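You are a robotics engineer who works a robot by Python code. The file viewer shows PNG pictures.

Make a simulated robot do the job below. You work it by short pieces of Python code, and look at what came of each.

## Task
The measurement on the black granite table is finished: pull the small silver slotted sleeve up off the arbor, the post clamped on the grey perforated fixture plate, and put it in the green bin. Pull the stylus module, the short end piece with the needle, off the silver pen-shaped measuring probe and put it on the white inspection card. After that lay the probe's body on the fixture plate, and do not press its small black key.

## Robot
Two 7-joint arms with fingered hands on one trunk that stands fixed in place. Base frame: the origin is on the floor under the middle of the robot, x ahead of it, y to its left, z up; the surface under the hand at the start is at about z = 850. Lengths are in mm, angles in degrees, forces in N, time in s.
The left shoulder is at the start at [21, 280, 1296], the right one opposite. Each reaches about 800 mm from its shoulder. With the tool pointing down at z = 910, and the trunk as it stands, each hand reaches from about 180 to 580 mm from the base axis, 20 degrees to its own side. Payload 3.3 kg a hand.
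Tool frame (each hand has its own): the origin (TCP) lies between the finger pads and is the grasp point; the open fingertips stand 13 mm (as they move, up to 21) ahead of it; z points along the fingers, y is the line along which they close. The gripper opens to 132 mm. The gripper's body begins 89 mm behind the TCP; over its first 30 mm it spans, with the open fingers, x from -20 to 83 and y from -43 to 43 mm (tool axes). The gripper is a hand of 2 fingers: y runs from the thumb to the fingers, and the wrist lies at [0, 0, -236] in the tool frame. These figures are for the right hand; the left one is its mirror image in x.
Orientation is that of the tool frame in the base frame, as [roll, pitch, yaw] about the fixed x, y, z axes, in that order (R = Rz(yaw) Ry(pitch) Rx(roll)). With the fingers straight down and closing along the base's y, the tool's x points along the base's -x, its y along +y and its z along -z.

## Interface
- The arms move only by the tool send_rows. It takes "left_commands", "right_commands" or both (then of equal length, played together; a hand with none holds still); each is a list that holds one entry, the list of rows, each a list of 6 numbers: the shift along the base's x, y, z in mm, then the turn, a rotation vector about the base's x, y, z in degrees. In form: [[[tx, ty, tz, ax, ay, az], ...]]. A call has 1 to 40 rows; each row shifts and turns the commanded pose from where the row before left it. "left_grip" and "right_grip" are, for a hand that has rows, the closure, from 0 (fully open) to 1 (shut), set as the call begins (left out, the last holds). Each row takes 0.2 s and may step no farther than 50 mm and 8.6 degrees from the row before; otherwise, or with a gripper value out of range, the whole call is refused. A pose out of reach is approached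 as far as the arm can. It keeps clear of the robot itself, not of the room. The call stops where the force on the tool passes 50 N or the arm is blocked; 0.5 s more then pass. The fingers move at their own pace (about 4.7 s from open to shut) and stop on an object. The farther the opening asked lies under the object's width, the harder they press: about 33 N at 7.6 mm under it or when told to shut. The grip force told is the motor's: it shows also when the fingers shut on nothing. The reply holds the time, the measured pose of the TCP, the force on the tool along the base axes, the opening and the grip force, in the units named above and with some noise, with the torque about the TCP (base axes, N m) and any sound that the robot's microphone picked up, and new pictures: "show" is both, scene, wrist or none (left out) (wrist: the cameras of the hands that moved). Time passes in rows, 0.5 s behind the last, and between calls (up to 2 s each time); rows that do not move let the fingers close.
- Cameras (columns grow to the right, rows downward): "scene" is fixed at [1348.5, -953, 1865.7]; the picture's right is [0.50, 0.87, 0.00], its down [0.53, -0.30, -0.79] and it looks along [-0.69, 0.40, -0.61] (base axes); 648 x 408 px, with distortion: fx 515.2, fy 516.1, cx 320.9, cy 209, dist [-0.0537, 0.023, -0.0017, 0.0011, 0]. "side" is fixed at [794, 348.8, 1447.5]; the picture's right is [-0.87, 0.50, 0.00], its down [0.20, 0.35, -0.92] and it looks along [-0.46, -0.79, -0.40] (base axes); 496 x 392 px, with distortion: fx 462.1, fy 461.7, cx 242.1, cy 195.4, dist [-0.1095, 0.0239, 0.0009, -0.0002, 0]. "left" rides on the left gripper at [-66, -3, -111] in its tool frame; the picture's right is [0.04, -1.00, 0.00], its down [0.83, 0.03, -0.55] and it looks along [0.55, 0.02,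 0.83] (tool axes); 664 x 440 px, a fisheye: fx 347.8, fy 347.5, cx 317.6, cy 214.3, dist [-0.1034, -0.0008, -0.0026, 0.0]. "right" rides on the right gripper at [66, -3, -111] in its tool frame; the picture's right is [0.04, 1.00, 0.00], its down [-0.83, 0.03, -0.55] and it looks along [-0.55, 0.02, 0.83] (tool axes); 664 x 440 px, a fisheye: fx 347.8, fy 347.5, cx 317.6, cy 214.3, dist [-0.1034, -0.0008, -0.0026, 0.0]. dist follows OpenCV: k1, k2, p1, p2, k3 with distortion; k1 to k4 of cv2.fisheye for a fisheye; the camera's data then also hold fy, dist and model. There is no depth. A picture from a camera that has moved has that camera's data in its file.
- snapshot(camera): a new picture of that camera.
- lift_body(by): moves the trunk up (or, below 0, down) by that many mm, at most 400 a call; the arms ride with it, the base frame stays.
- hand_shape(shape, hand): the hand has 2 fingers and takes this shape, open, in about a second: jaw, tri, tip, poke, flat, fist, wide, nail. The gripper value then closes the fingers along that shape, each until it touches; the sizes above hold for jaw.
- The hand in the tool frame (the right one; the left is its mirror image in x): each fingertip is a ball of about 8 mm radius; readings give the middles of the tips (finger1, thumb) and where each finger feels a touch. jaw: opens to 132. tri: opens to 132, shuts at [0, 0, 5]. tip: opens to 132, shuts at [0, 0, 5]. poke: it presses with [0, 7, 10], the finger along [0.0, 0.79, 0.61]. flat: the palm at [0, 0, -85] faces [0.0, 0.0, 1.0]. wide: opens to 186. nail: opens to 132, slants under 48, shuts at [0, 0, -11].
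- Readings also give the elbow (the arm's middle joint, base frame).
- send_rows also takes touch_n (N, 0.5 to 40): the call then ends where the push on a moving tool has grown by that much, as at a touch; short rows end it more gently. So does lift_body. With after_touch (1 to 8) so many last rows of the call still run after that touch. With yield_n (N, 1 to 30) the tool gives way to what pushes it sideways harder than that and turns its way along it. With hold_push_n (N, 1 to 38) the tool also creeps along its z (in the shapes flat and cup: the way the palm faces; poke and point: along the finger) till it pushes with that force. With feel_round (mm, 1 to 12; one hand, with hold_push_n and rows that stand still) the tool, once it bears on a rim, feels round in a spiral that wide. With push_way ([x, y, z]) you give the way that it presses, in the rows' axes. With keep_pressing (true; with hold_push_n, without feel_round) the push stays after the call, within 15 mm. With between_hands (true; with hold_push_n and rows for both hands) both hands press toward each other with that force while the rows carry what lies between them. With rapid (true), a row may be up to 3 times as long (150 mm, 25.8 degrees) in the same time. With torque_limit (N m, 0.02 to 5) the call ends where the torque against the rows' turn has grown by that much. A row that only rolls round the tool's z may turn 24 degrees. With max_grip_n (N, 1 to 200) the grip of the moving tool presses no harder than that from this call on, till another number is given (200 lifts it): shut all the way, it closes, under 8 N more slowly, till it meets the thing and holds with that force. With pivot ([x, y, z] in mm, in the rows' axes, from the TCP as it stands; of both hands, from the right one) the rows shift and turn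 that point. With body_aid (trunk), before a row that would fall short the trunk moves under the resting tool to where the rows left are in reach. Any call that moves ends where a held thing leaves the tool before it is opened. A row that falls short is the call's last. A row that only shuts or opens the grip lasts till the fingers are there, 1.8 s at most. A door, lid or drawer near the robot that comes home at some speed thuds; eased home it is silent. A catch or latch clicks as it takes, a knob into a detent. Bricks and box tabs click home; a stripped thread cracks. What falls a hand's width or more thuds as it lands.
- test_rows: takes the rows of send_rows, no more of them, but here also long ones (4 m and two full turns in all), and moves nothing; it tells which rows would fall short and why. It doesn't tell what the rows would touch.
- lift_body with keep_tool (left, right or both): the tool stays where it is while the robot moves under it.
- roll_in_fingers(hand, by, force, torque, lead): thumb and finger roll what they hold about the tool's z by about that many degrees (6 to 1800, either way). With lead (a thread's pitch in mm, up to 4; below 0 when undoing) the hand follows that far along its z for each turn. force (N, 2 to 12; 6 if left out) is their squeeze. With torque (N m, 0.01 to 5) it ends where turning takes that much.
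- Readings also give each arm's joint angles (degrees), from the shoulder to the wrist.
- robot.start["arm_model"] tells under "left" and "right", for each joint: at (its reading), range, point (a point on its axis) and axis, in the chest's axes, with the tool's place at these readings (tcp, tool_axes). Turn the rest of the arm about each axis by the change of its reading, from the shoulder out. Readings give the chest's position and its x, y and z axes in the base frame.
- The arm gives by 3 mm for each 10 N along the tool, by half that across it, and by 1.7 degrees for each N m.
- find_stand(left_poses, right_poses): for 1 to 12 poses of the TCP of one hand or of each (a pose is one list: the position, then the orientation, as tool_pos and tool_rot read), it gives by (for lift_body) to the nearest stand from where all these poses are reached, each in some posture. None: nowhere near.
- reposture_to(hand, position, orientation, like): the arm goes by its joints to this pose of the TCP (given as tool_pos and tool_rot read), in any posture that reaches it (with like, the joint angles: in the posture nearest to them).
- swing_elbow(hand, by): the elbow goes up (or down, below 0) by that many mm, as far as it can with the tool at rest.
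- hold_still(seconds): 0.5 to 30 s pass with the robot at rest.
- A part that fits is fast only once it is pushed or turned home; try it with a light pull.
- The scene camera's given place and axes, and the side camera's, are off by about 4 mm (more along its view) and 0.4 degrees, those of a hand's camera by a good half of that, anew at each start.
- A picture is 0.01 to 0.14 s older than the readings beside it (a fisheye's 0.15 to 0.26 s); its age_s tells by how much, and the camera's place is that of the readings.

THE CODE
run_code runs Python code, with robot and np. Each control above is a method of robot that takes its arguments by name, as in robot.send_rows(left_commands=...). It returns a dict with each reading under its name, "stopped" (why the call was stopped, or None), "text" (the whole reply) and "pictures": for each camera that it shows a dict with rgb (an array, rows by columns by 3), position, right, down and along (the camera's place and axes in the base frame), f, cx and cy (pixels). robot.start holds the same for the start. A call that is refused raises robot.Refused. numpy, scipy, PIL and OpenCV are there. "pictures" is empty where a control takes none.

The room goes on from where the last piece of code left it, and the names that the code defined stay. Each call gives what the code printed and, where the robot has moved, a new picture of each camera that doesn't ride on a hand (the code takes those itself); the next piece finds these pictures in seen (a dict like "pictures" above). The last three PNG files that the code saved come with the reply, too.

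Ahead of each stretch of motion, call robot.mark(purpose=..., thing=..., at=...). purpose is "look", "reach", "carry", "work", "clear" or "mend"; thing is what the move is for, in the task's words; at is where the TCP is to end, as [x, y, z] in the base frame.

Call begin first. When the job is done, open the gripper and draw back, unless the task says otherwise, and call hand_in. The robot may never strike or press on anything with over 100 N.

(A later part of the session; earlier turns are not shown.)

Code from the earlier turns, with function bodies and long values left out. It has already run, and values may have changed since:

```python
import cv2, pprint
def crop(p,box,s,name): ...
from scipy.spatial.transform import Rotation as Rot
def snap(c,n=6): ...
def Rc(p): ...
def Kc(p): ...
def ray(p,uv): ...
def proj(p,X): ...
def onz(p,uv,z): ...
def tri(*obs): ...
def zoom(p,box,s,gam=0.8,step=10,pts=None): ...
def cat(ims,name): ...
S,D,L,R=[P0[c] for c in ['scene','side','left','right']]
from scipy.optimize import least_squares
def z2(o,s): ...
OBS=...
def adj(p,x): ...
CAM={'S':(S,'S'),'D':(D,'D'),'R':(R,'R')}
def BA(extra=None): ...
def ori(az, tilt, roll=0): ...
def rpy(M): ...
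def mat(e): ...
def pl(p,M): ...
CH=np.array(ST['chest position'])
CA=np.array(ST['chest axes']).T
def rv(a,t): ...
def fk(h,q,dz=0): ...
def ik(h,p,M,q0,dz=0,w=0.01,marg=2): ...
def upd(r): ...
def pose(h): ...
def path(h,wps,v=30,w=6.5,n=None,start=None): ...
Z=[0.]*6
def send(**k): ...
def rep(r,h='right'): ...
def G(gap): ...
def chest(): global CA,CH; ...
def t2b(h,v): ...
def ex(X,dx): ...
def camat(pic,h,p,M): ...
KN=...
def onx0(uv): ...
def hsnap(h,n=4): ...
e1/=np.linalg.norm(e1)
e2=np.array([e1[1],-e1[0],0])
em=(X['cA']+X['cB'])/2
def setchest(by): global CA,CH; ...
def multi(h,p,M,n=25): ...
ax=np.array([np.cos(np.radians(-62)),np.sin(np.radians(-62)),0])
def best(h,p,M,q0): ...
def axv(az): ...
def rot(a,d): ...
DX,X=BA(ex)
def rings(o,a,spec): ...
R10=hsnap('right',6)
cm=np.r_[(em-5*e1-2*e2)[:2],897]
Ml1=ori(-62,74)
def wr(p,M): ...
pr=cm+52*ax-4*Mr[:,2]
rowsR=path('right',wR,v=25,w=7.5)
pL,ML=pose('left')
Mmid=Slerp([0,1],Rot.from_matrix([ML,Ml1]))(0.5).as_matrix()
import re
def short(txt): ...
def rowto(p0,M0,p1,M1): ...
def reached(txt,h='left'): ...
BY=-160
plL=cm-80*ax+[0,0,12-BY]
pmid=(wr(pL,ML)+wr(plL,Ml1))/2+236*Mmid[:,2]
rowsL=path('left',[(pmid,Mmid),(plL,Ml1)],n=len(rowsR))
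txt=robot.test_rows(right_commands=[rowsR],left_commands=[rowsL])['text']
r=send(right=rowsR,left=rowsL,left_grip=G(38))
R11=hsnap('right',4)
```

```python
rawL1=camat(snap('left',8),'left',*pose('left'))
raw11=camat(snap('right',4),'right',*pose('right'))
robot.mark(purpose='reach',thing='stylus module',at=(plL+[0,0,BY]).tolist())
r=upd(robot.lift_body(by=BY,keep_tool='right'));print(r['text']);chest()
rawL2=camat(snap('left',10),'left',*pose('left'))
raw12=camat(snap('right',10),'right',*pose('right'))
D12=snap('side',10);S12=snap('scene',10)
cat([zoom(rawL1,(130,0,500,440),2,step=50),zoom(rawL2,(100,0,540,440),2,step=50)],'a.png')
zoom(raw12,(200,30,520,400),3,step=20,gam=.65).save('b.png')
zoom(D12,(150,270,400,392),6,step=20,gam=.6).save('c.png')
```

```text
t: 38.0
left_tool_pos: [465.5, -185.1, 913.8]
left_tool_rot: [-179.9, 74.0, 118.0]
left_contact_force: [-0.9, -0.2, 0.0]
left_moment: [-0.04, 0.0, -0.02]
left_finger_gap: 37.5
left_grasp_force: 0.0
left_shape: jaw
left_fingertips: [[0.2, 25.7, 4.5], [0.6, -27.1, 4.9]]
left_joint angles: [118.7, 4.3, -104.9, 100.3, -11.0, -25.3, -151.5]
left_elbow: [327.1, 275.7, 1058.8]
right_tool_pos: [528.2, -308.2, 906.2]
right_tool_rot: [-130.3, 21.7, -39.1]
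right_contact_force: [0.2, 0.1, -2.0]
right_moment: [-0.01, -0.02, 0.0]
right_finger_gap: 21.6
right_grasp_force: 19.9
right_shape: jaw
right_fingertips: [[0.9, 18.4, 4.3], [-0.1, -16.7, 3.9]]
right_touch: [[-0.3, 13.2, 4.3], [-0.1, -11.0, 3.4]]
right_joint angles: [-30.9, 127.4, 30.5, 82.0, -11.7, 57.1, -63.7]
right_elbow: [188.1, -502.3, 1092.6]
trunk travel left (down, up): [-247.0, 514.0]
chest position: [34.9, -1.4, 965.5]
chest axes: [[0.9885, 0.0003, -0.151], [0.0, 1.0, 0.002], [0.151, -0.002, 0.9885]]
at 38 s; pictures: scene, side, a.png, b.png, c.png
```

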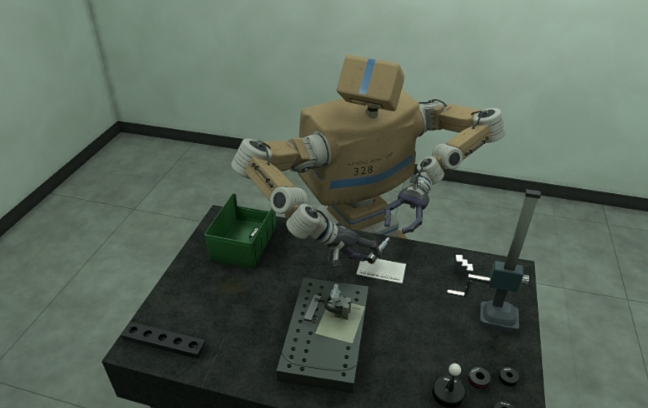

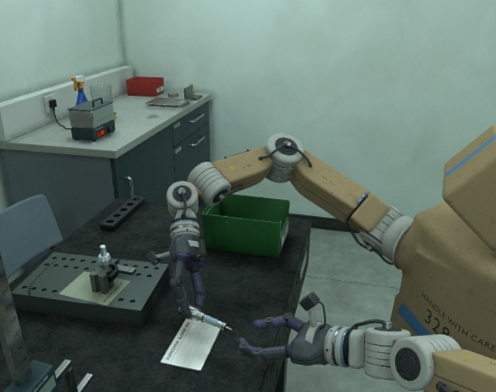

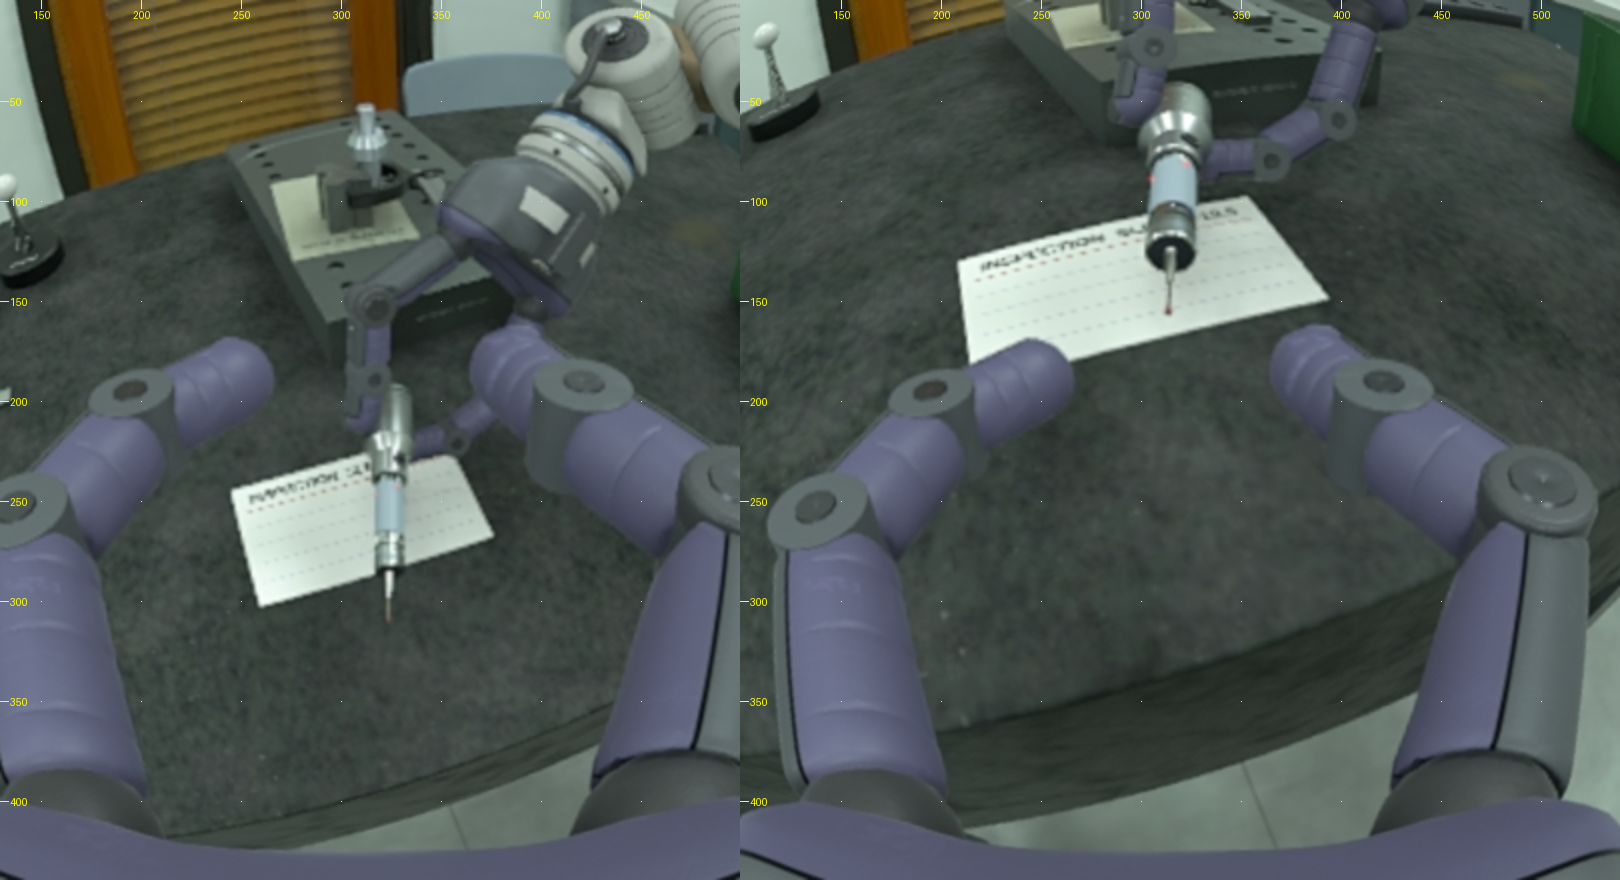

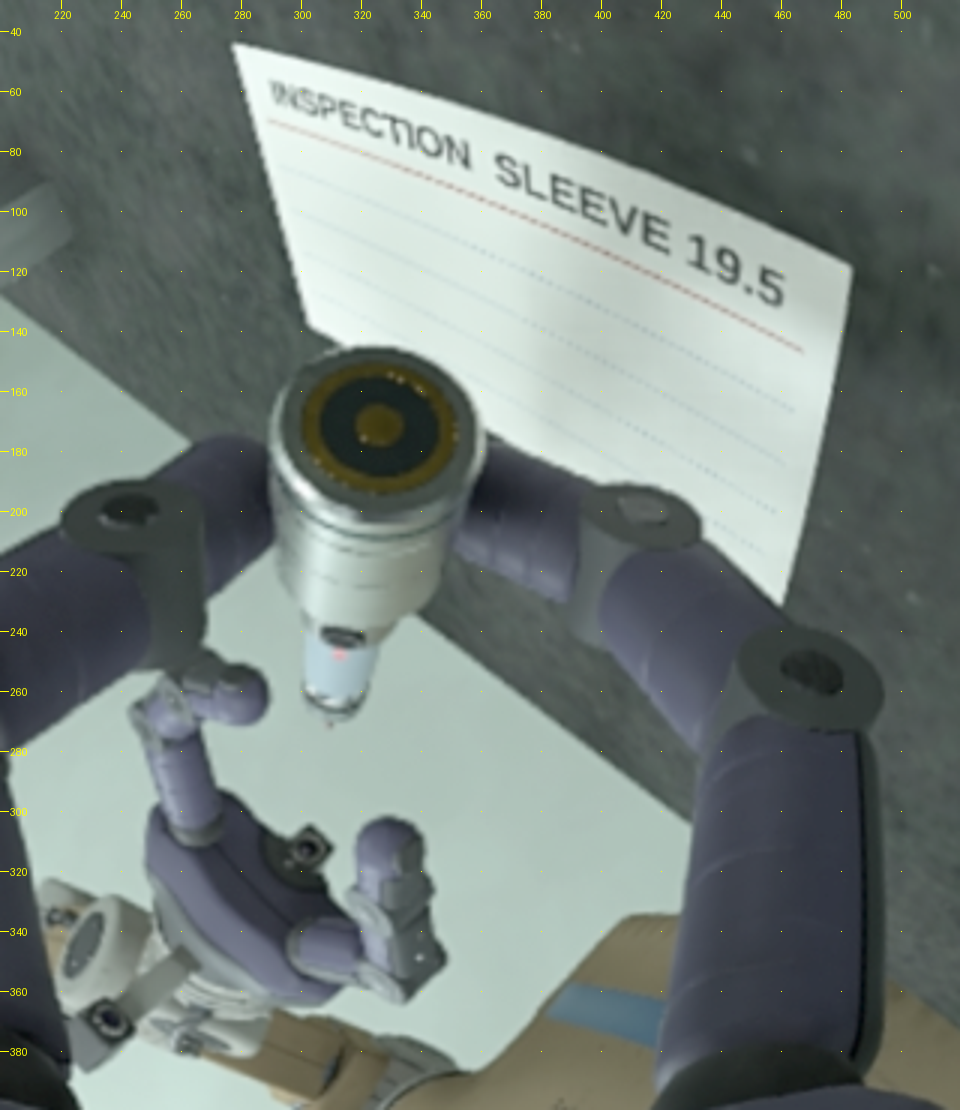

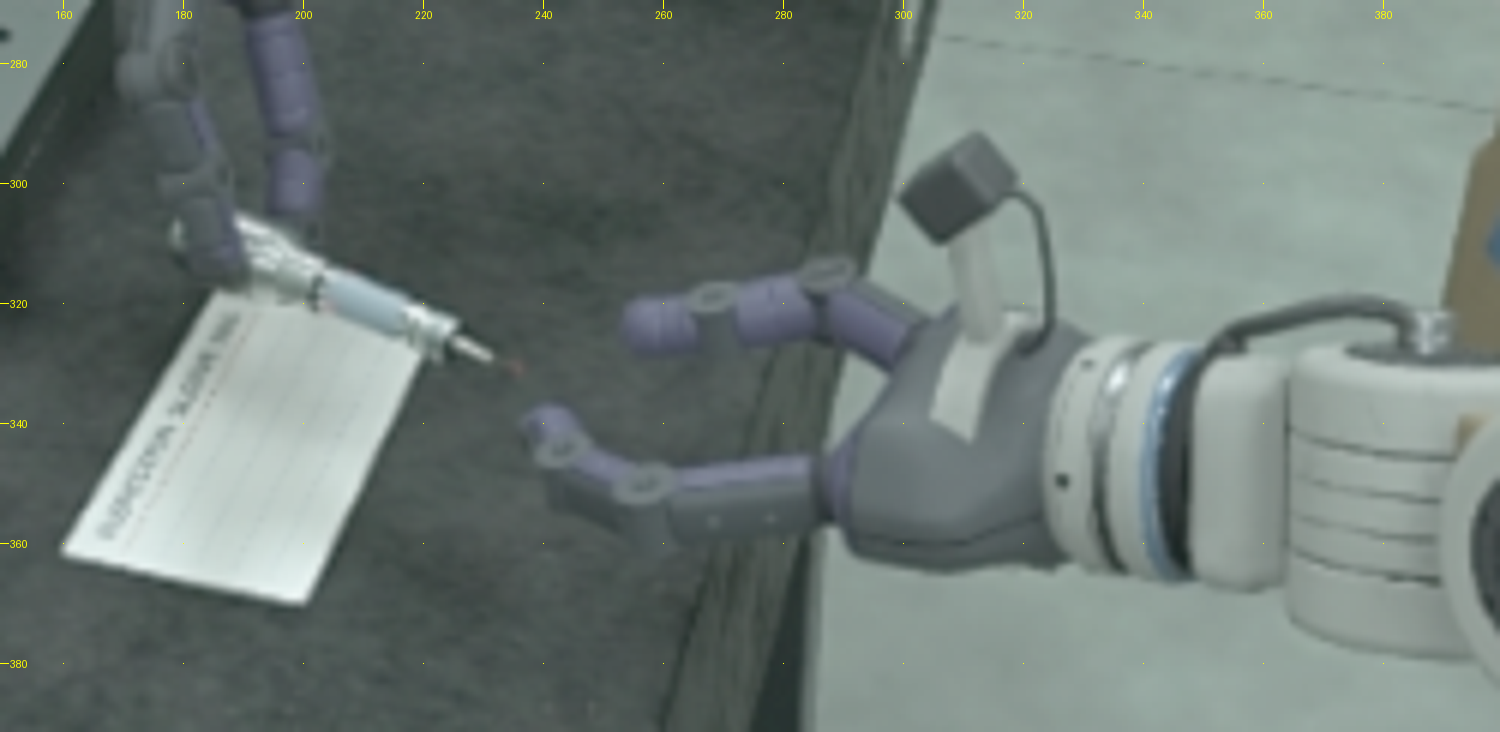

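```python
rawL2=camat(snap('left',24),'left',*pose('left'))
cat([zoom(rawL1,(300,185,350,320),9,gam=.8),zoom(rawL2,(280,32,350,167),9,gam=.8)],'a.png')
cat([zoom(D12,(175,298,240,340),14,gam=.8),zoom(S12,(362,222,404,268),14,gam=.8)],'b.png')
R12=adj(raw12,DX['R'])
pL,ML=pose('left')
def onplane(p,uv,o,n):
    a,d=ray(p,uv);return a+d*((o-a)@n)/(d@n)
for z in (-100,-110,-120):
    print([(onplane(R12,uv,pL+z*ML[:,2],ML[:,2])-pL)@ML for uv in [(302,312),(303,304),(310,311),(236,369)]])
zoom(R12,(210,235,360,390),7,gam=.6,pts=t2b('left',[[0,26.5,4.8],[0,-26.5,4.8]])).save('c.png')
```

```text
[array([  25.85,    1.02, -100.  ]), array([  33.16,    6.97, -100.  ]), array([  33.25,   -3.68, -100.  ]), array([ -69.26,   -2.48, -100.  ])]
[array([  29.83,    2.38, -110.  ]), array([  37.36,    8.5 , -110.  ]), array([  37.45,   -2.47, -110.  ]), array([ -68.1 ,   -1.23, -110.  ])]
[array([  33.81,    3.74, -120.  ]), array([  41.56,   10.04, -120.  ]), array([  41.65,   -1.25, -120.  ]), array([ -66.93,    0.02, -120.  ])]
at 38 s; pictures: a.png, b.png, c.png
```

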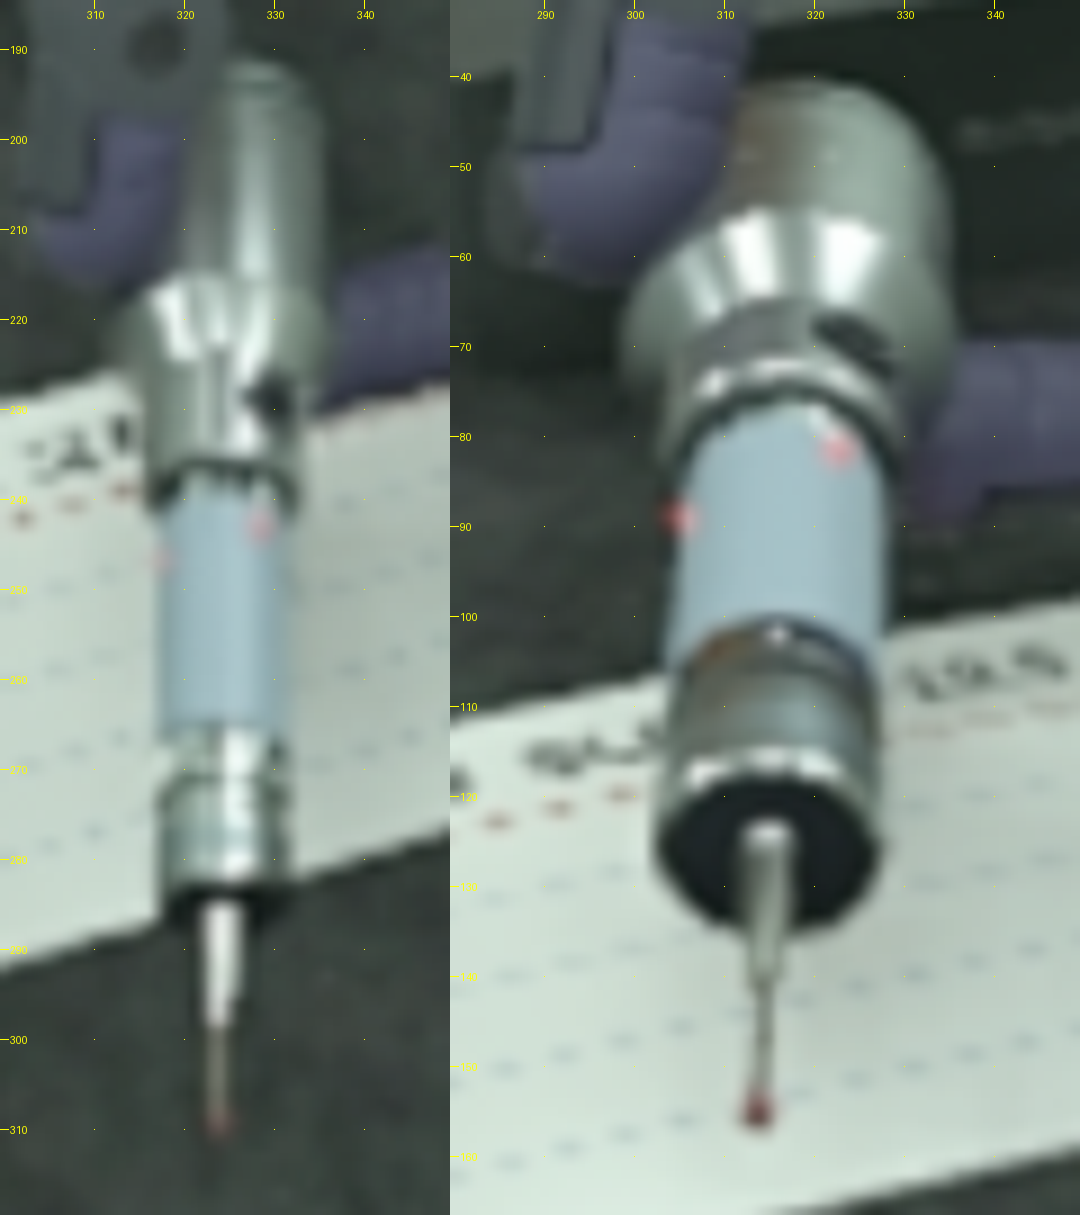

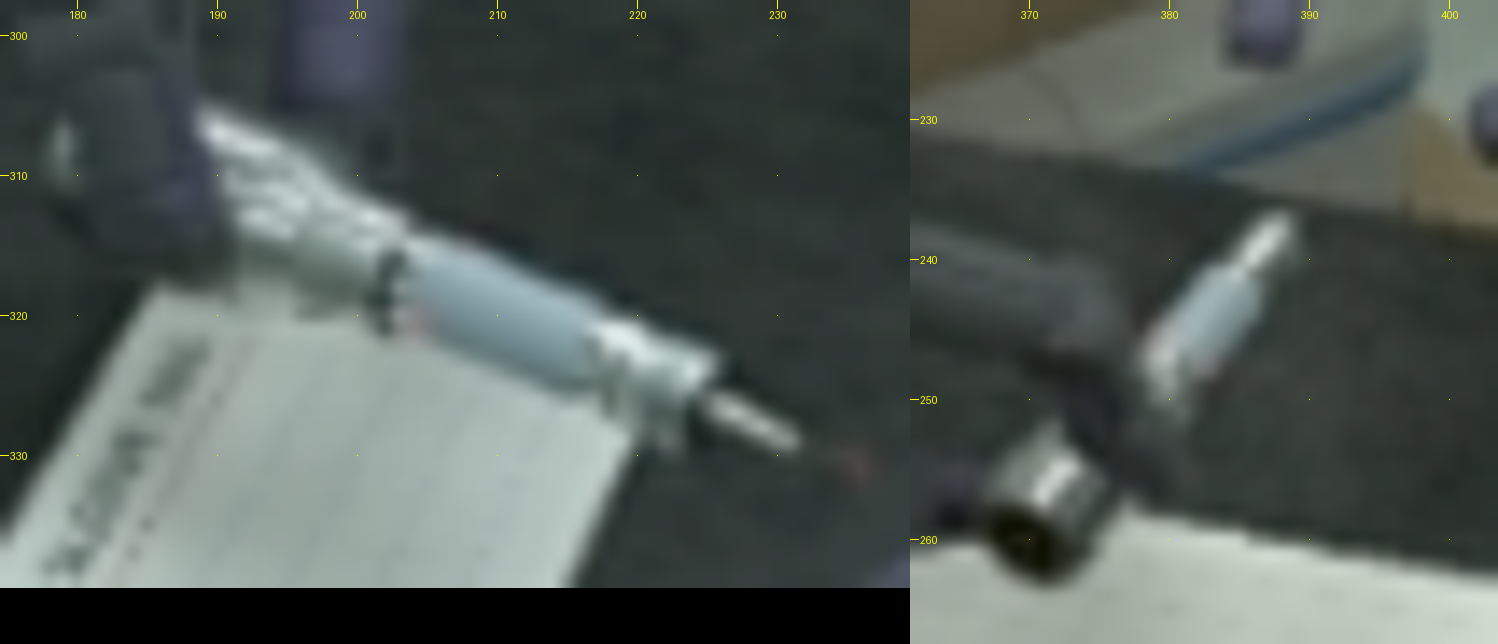

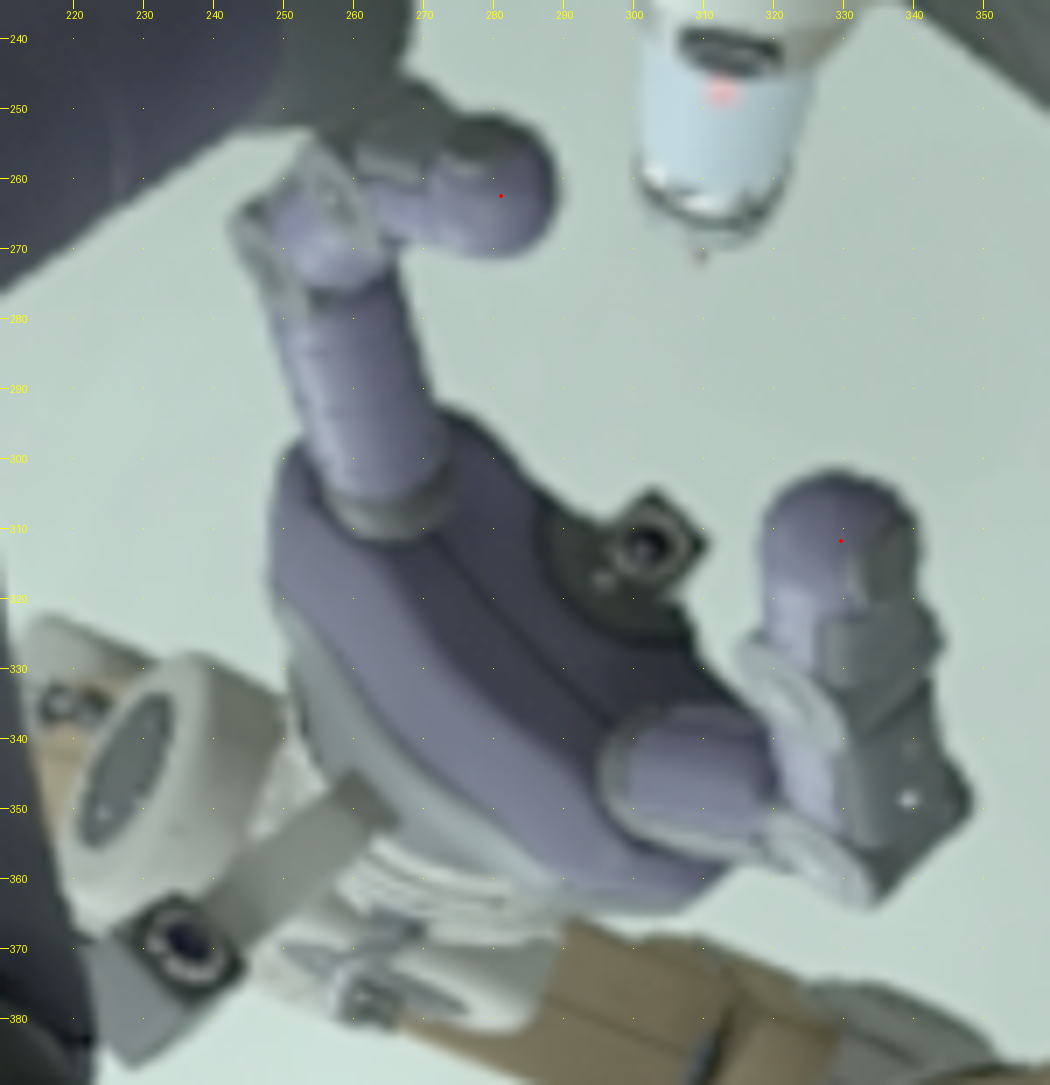

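```python
LT=camat(L,'left',[0,0,0],np.eye(3))
a_=z2((130,0),2);b_=lambda x,y:z2((100,0),2)(x-740,y)
CAM['L1']=(rawL1,'L');CAM['L2']=(rawL2,'L');CAM['R12']=(raw12,'R')
for n,uv in dict(cC=a_(230,491),cB=a_(259,607),cA=a_(494,537),p2=a_(326,322),h3=a_(337,265)).items(): OBS[n]['L1']=uv
for n,uv in dict(cC=b_(957,261),cD=b_(1247,195),cA=b_(1330,299)).items(): OBS[n]['L2']=uv
c_=z2((200,30),3)
for n,uv in dict(cC=c_(231,42),cD=c_(854,266),cB=c_(308,326),cA=c_(783,607)).items(): OBS[n]['R12']=uv
KN=KN[:1]+[(LT,'L',np.array([[0,26.4,4.8],[0,-26.8,4.8]]),np.array([[246.3,188.3],[384.3,181.2]]))]
def ex2(X,dx): return np.r_[ex(X,dx),(X['cA'][2]-850.8)/0.7]
DX,X=BA(ex2);pprint.pprint(DX);print(ex2(X,DX))
for n in ['cA','cB','cC','cD','p2','p1','sl']:
    print(n,X[n],{c:np.round(proj(adj(CAM[c][0],DX[CAM[c][1]]),X[n])-uv,1).tolist() for c,uv in OBS[n].items()})
def align(p,P,uv):
    s=least_squares(lambda x:np.r_[(proj(adj(p,np.r_[x,0,0,0,0]),P)-uv).ravel()],np.zeros(2));print('shift',s.x,s.fun);return adj(p,np.r_[s.x,0,0,0,0])
tl=t2b('left',[[0,26.4,4.8],[0,-26.8,4.8]])
R12=align(adj(raw12,DX['R']),tl,np.array([[278.8,261.2],[329.3,313]]))
L2=align(adj(rawL2,DX['L']),tl,np.array([[246.3,188.3],[384.3,181.2]]))
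Dd=align(adj(D12,DX['D']),tl,np.array([[241,341.3],[257.3,324]]))
ruby,e=tri((R12,(309.5,271)),(L2,(313.8,155)),(Dd,(235.4,330.7)));print('ruby',ruby,e)
ff,e=tri((L2,(314.9,125.5)),(Dd,(224.4,326.2)));print('front',ff,e)
gR=t2b('right',[0.3,0.9,3.5]);print('right grip',gR)
pa2=(ruby-gR)/np.linalg.norm(ruby-gR);print(pa2,np.linalg.norm(ruby-gR),np.degrees(np.arctan2(pa2[1],pa2[0])),np.degrees(np.arcsin(pa2[2])))
SP=[(0,0),(-22,6.6),(-34,6.6),(-40,6.6),(-67,6.8)]
cat([zoom(L2,(280,32,350,167),8,pts=rings(ruby,pa2,SP)),zoom(Dd,(190,305,240,340),14,pts=rings(ruby,pa2,SP))],'a.png')
```

```text
cost 70.67999884527191 279
{'D': array([ 1.86,  0.1 , -6.88,  0.02, -0.12,  0.03]),
 'L': array([ 0.65,  1.23,  1.62, -0.63, -0.09,  0.01]),
 'R': array([-0.95, -0.22, -6.85,  0.25,  0.28,  0.33]),
 'S': array([ 0.22,  1.16,  0.16, -0.32,  0.21, -0.42])}
[-1.19 -0.54  0.68  0.01 -1.44 -0.11  0.38 -0.43 -0.4  -0.7   0.15  0.37
  0.52 -0.97  0.44  0.71 -2.01]
cA [ 464.88 -299.99  849.39] {'S': [0.1, -0.1], 'D': [0.1, -0.2], 'R': [-0.1, -0.4], 'R1': [0.2, 0.3], 'R6': [-0.1, 0.2], 'L1': [-0.3, -0.9], 'L2': [-0.9, -0.1], 'R12': [-0.7, 0.8]}
cB [ 555.82 -208.09  849.59] {'S': [-0.1, 0.0], 'D': [0.1, -0.0], 'R': [0.0, 0.1], 'L1': [-0.1, 0.2], 'R12': [0.4, -0.3]}
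cC [ 610.96 -263.25  849.52] {'S': [-0.1, -0.6], 'D': [-0.1, -0.1], 'R': [0.0, -0.5], 'R1': [-0.0, 0.5], 'L1': [-0.4, -0.2], 'L2': [-1.7, 0.2], 'R12': [0.4, -0.5]}
cD [ 519.38 -354.54  849.57] {'S': [0.1, -0.2], 'D': [0.3, -0.0], 'R': [0.2, -0.6], 'R1': [0.8, 0.9], 'R6': [-0.6, 1.2], 'L2': [0.0, 0.1], 'R12': [0.1, -1.3]}
p2 [ 604.95 -374.04  888.41] {'S': [0.0, -0.2], 'D': [-0.5, -0.1], 'R': [-0.2, -0.3], 'R1': [0.8, 0.5], 'R6': [0.6, 0.0], 'L1': [0.2, 0.5]}
p1 [ 493.7  -505.88  887.95] {'S': [0.1, -0.3], 'D': [-0.1, -0.2], 'R': [0.2, 0.1], 'R1': [0.4, 0.9], 'R6': [-1.9, 1.8]}
sl [ 637.43 -495.52  998.98] {'S': [-0.0, -0.0], 'D': [0.0, 0.1], 'R': [-0.3, -0.0], 'R1': [0.3, 1.7], 'R2': [-0.1, -4.1], 'R3': [0.4, 0.6]}
shift [0.8  0.41] [ 0.95  1.17 -0.93 -1.2 ]
shift [ 0.23 -0.06] [ 0.04 -1.   -0.07  1.  ]
shift [ 0.46 -1.06] [ 0.2  -0.06 -0.21  0.06]
ruby [ 481.03 -212.77  905.27] [0.95 0.92 1.08]
front [ 492.09 -235.74  902.91] [0.25 0.25]
right grip [ 528.89 -306.07  903.35]
[-0.46  0.89  0.02] 104.87789445146126 117.1543771856436 1.0476439843437357
at 38 s; pictures: a.png
```

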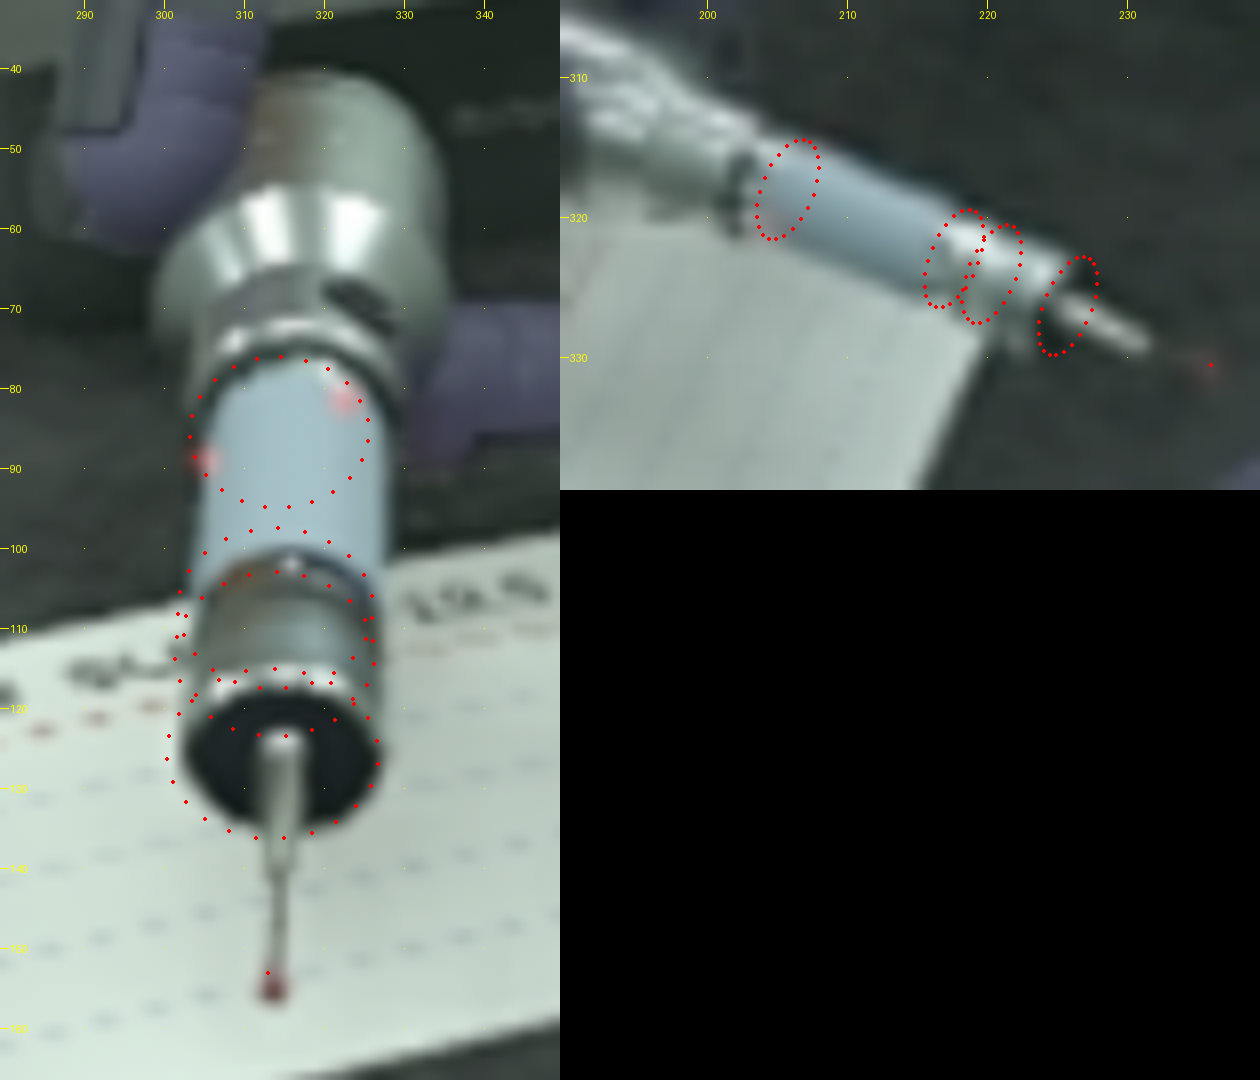

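```python
e1=(X['cB']-X['cA']);e1[2]=0;e1/=np.linalg.norm(e1); e2=np.array([e1[1],-e1[0],0]); em=(X['cA']+X['cB'])/2
gm=ruby-30.5*pa2-0.6*ML[:,1];gm[2]=904.0;print(gm,(gm-em)@e1,(gm-em)@e2)
pR,MR=pose('right')
for tl_ in (68,70,72,74):
  for az in (-63,-70):
    out=[]
    for s in (5,15,25):
        Mg=ori(-63,tl_);Mq=ori(az,tl_);cc=np.r_[(em+s*e1+20*e2)[:2],859]
        a=(gm-4.8*Mg[:,2],Mg);b=(cc-4*Mq[:,2],Mq)
        rl=[rowto(pL,ML,*a),Z,rowto(*a,*b)]+[list(5*e2)+[0,0,0]]*8
        rr=[Z,rowto(pR,MR,np.array([545,-400,935]),ori(60,32))]+[Z]*9
        txt=robot.test_rows(left_commands=[rl],right_commands=[rr])['text']
        m=re.findall(r'left hand would fall short: row (\d+)',txt)
        out.append(20+5*(int(m[0])-3) if m else None)
    print(tl_,az,out)
print(txt)
```

```text
[ 494.42 -240.18  904.  ] -1.3561999059357996 -21.07352473791451
68 -63 [35, 40, 40]
68 -70 [35, 40, 40]
70 -63 [40, 40, 45]
70 -70 [40, 40, 45]
72 -63 [40, 45, 50]
72 -70 [45, 45, 45]
74 -63 [45, 50, 55]
74 -70 [45, 45, 50]
left hand would fall short: row 9, 10, 11 (row 9: the arm would meet the robot's body; short by 5.0 mm and 0.0 degrees; no clear posture reaches the last pose from here; with body_aid the robot looks for a place from which the rows are in reach)
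left fingertips at the last pose, as now bent (base frame): [[597.0, -270.0, 858.0], [547.0, -288.0, 858.0]]
right fingertips at the last pose, as now bent (base frame): [[530.0, -389.0, 930.0], [560.0, -407.0, 930.0]]
at 38 s; pictures: scene, side
```

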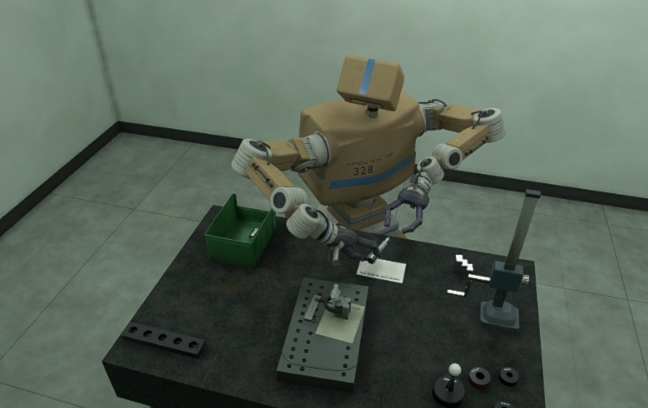

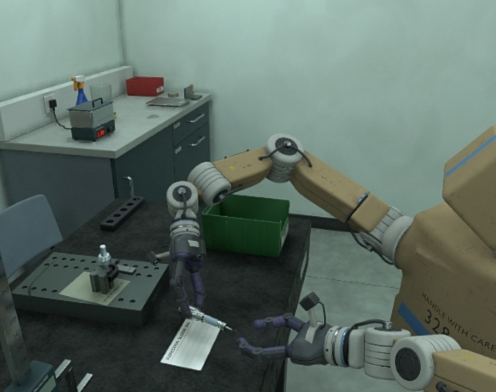

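```python
Mg=ori(-63,73);tg=gm-4.5*Mg[:,2]
robot.mark(purpose='reach',thing='stylus module',at=tg.tolist())
r=send(left=path('left',[(tg,Mg)],v=14),left_grip=G(25));rep(r,'both');print(tg)
L3=hsnap('left',10);R13=hsnap('right',10);D13=adj(snap('side',12),DX['D'])
zoom(L3,(235,90,395,260),7).save('a.png')
zoom(R13,(260,210,365,310),10,gam=.65).save('b.png')
zoom(D13,(185,295,255,350),14,gam=.65).save('c.png')
```

```text
t: 39.5
left_tool_pos: [491.9, -236.3, 904.6]
left_tool_rot: [-180.0, 73.0, 117.2]
left_contact_force: [0.5, 0.3, 0.1]
left_moment: [-0.01, 0.02, 0.0]
left_finger_gap: 24.8
left_grasp_force: 0.1
left_shape: jaw
left_fingertips: [[-0.1, 19.7, 5.2], [-0.2, -21.2, 5.0]]
left_joint angles: [116.0, -6.2, -105.0, 82.3, -11.0, -17.4, -152.8]
left_elbow: [329.2, 221.1, 1045.8]
right_tool_pos: [528.7, -309.0, 905.2]
right_tool_rot: [-130.3, 21.7, -39.1]
right_contact_force: [-0.4, -0.1, -2.5]
right_moment: [0.01, -0.03, -0.01]
right_finger_gap: 21.6
right_grasp_force: 20.0
right_shape: jaw
right_fingertips: [[0.9, 18.4, 4.3], [-0.1, -16.7, 3.9]]
right_touch: [[-0.4, 12.8, 4.4], [0.6, -10.7, 4.4]]
right_joint angles: [-30.9, 127.4, 30.5, 82.1, -11.7, 57.0, -63.7]
right_elbow: [188.1, -502.3, 1092.6]
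left joints allow a turn about the tool's z of: [40.0, -200.0]
[ 492.46 -236.35  905.32]
at 40 s; pictures: scene, side, a.png, b.png, c.png
```

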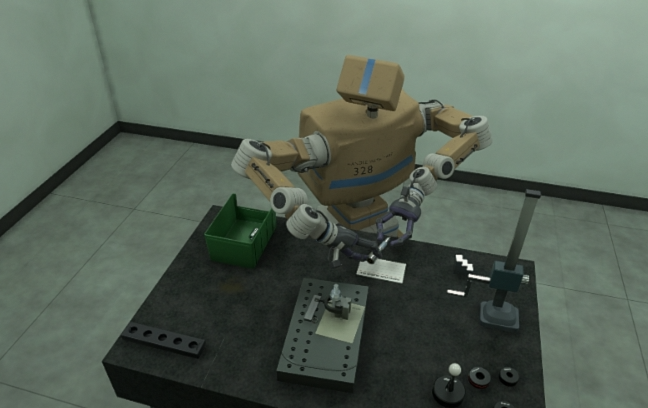

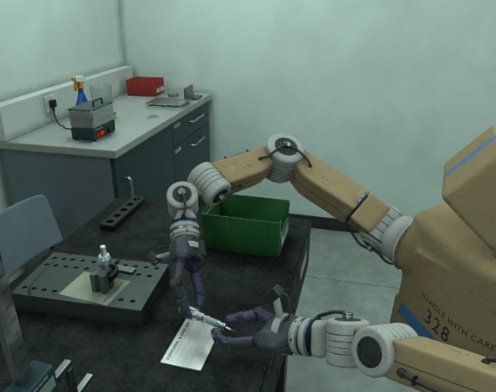

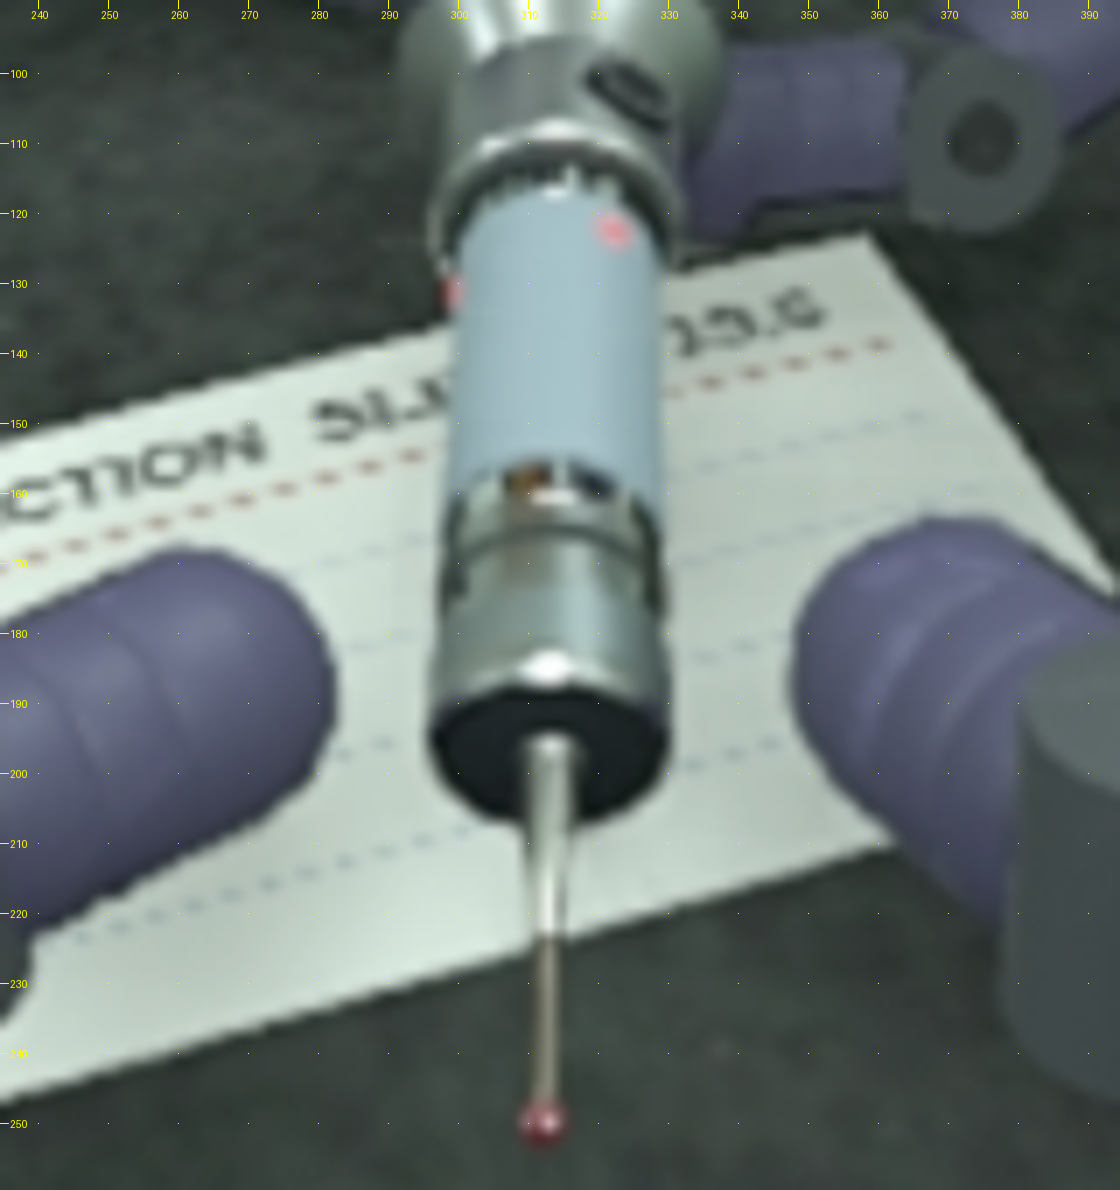

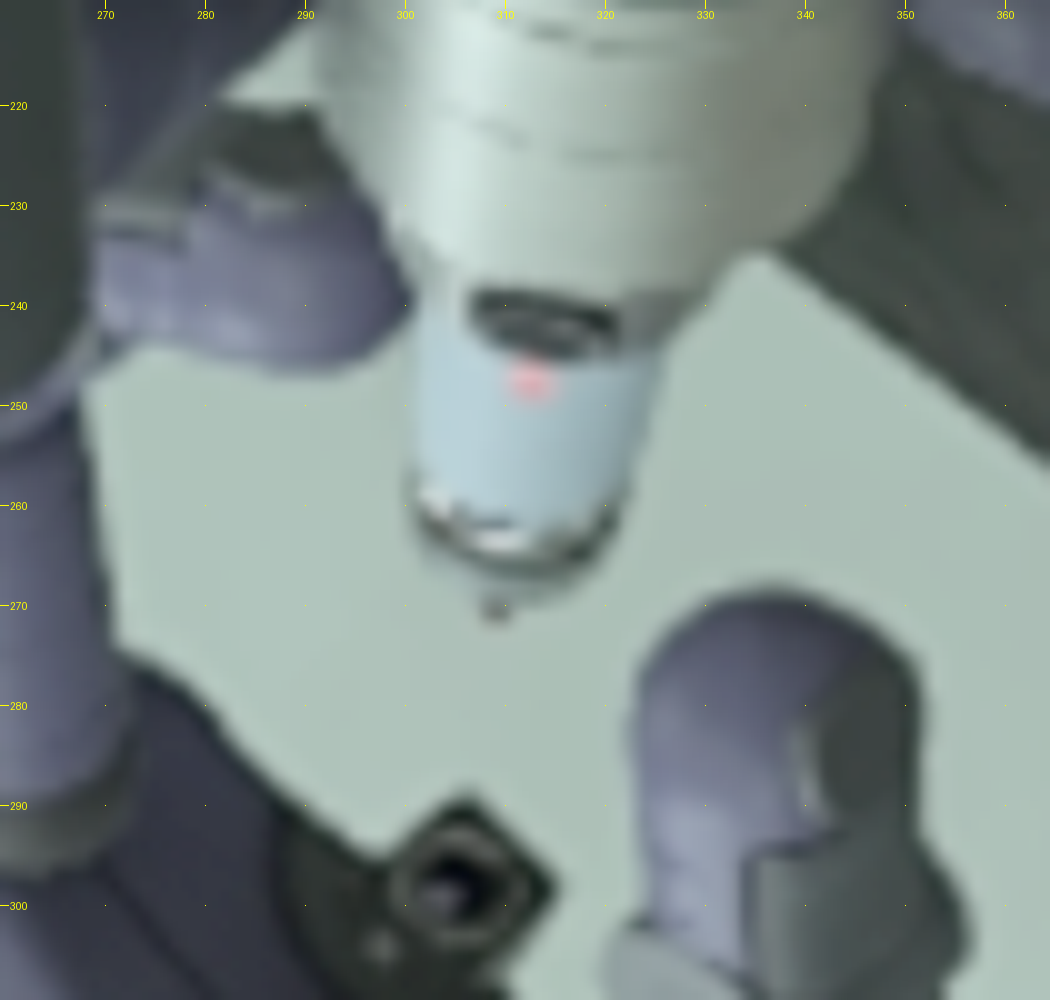

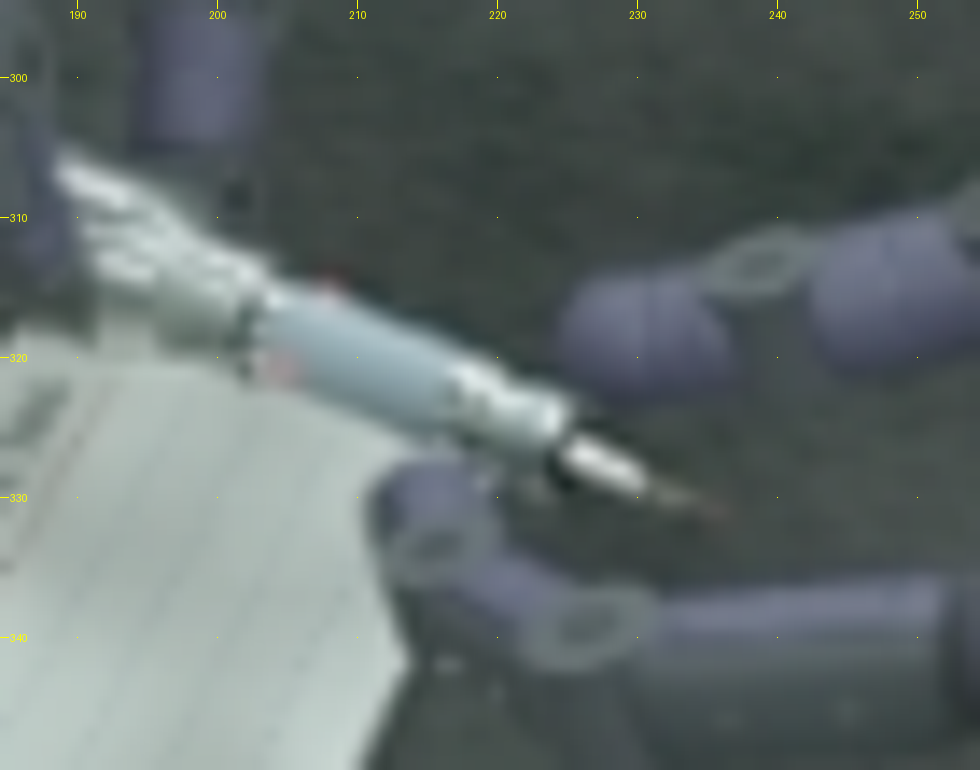

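```python
dv=-1.6*pa2+[0,0,0.8]
r=send(left=[list(dv)+[0,0,0],Z,Z,Z,Z],left_grip=1,max_grip_n=18);rep(r,'both')
L4=hsnap('left',6);R14=hsnap('right',6)
zoom(L4,(235,90,395,260),6).save('a.png')
cat([zoom(q,(265,135,375,305),5,gam=.65) for q in (R13,R14)],'b.png')
```

```text
t: 40.8
left_tool_pos: [494.2, -237.7, 905.9]
left_tool_rot: [-179.9, 73.0, 116.9]
left_contact_force: [0.5, -0.7, 0.1]
left_mean force: [0.75, -0.24, 0.11]
left_moment: [0.01, 0.04, 0.03]
left_finger_gap: 9.7
left_grasp_force: 17.7
left_shape: jaw
left_fingertips: [[-0.4, 10.3, 4.7], [0.0, -12.7, 3.8]]
left_touch: [[0.0, 5.8, 4.5], [1.1, -6.8, 4.5]]
left_joint angles: [116.0, -6.3, -105.0, 81.6, -10.8, -16.3, -153.0]
left_elbow: [326.9, 220.1, 1042.6]
right_tool_pos: [528.6, -308.7, 905.0]
right_tool_rot: [-130.3, 21.7, -39.0]
right_contact_force: [-1.1, 0.6, -1.5]
right_mean force: [-0.36, 0.15, -1.25]
right_moment: [-0.02, -0.04, 0.01]
right_finger_gap: 21.6
right_grasp_force: 19.9
right_shape: jaw
right_fingertips: [[0.9, 18.4, 4.3], [-0.1, -16.7, 3.9]]
right_touch: [[0.4, 12.8, 3.7], [-1.0, -10.6, 3.4]]
right_joint angles: [-31.0, 127.4, 30.5, 82.1, -11.7, 57.0, -63.7]
right_elbow: [188.1, -502.3, 1092.6]
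left joints allow a turn about the tool's z of: [40.0, -200.0]
at 41 s; pictures: scene, side, a.png, b.png
```

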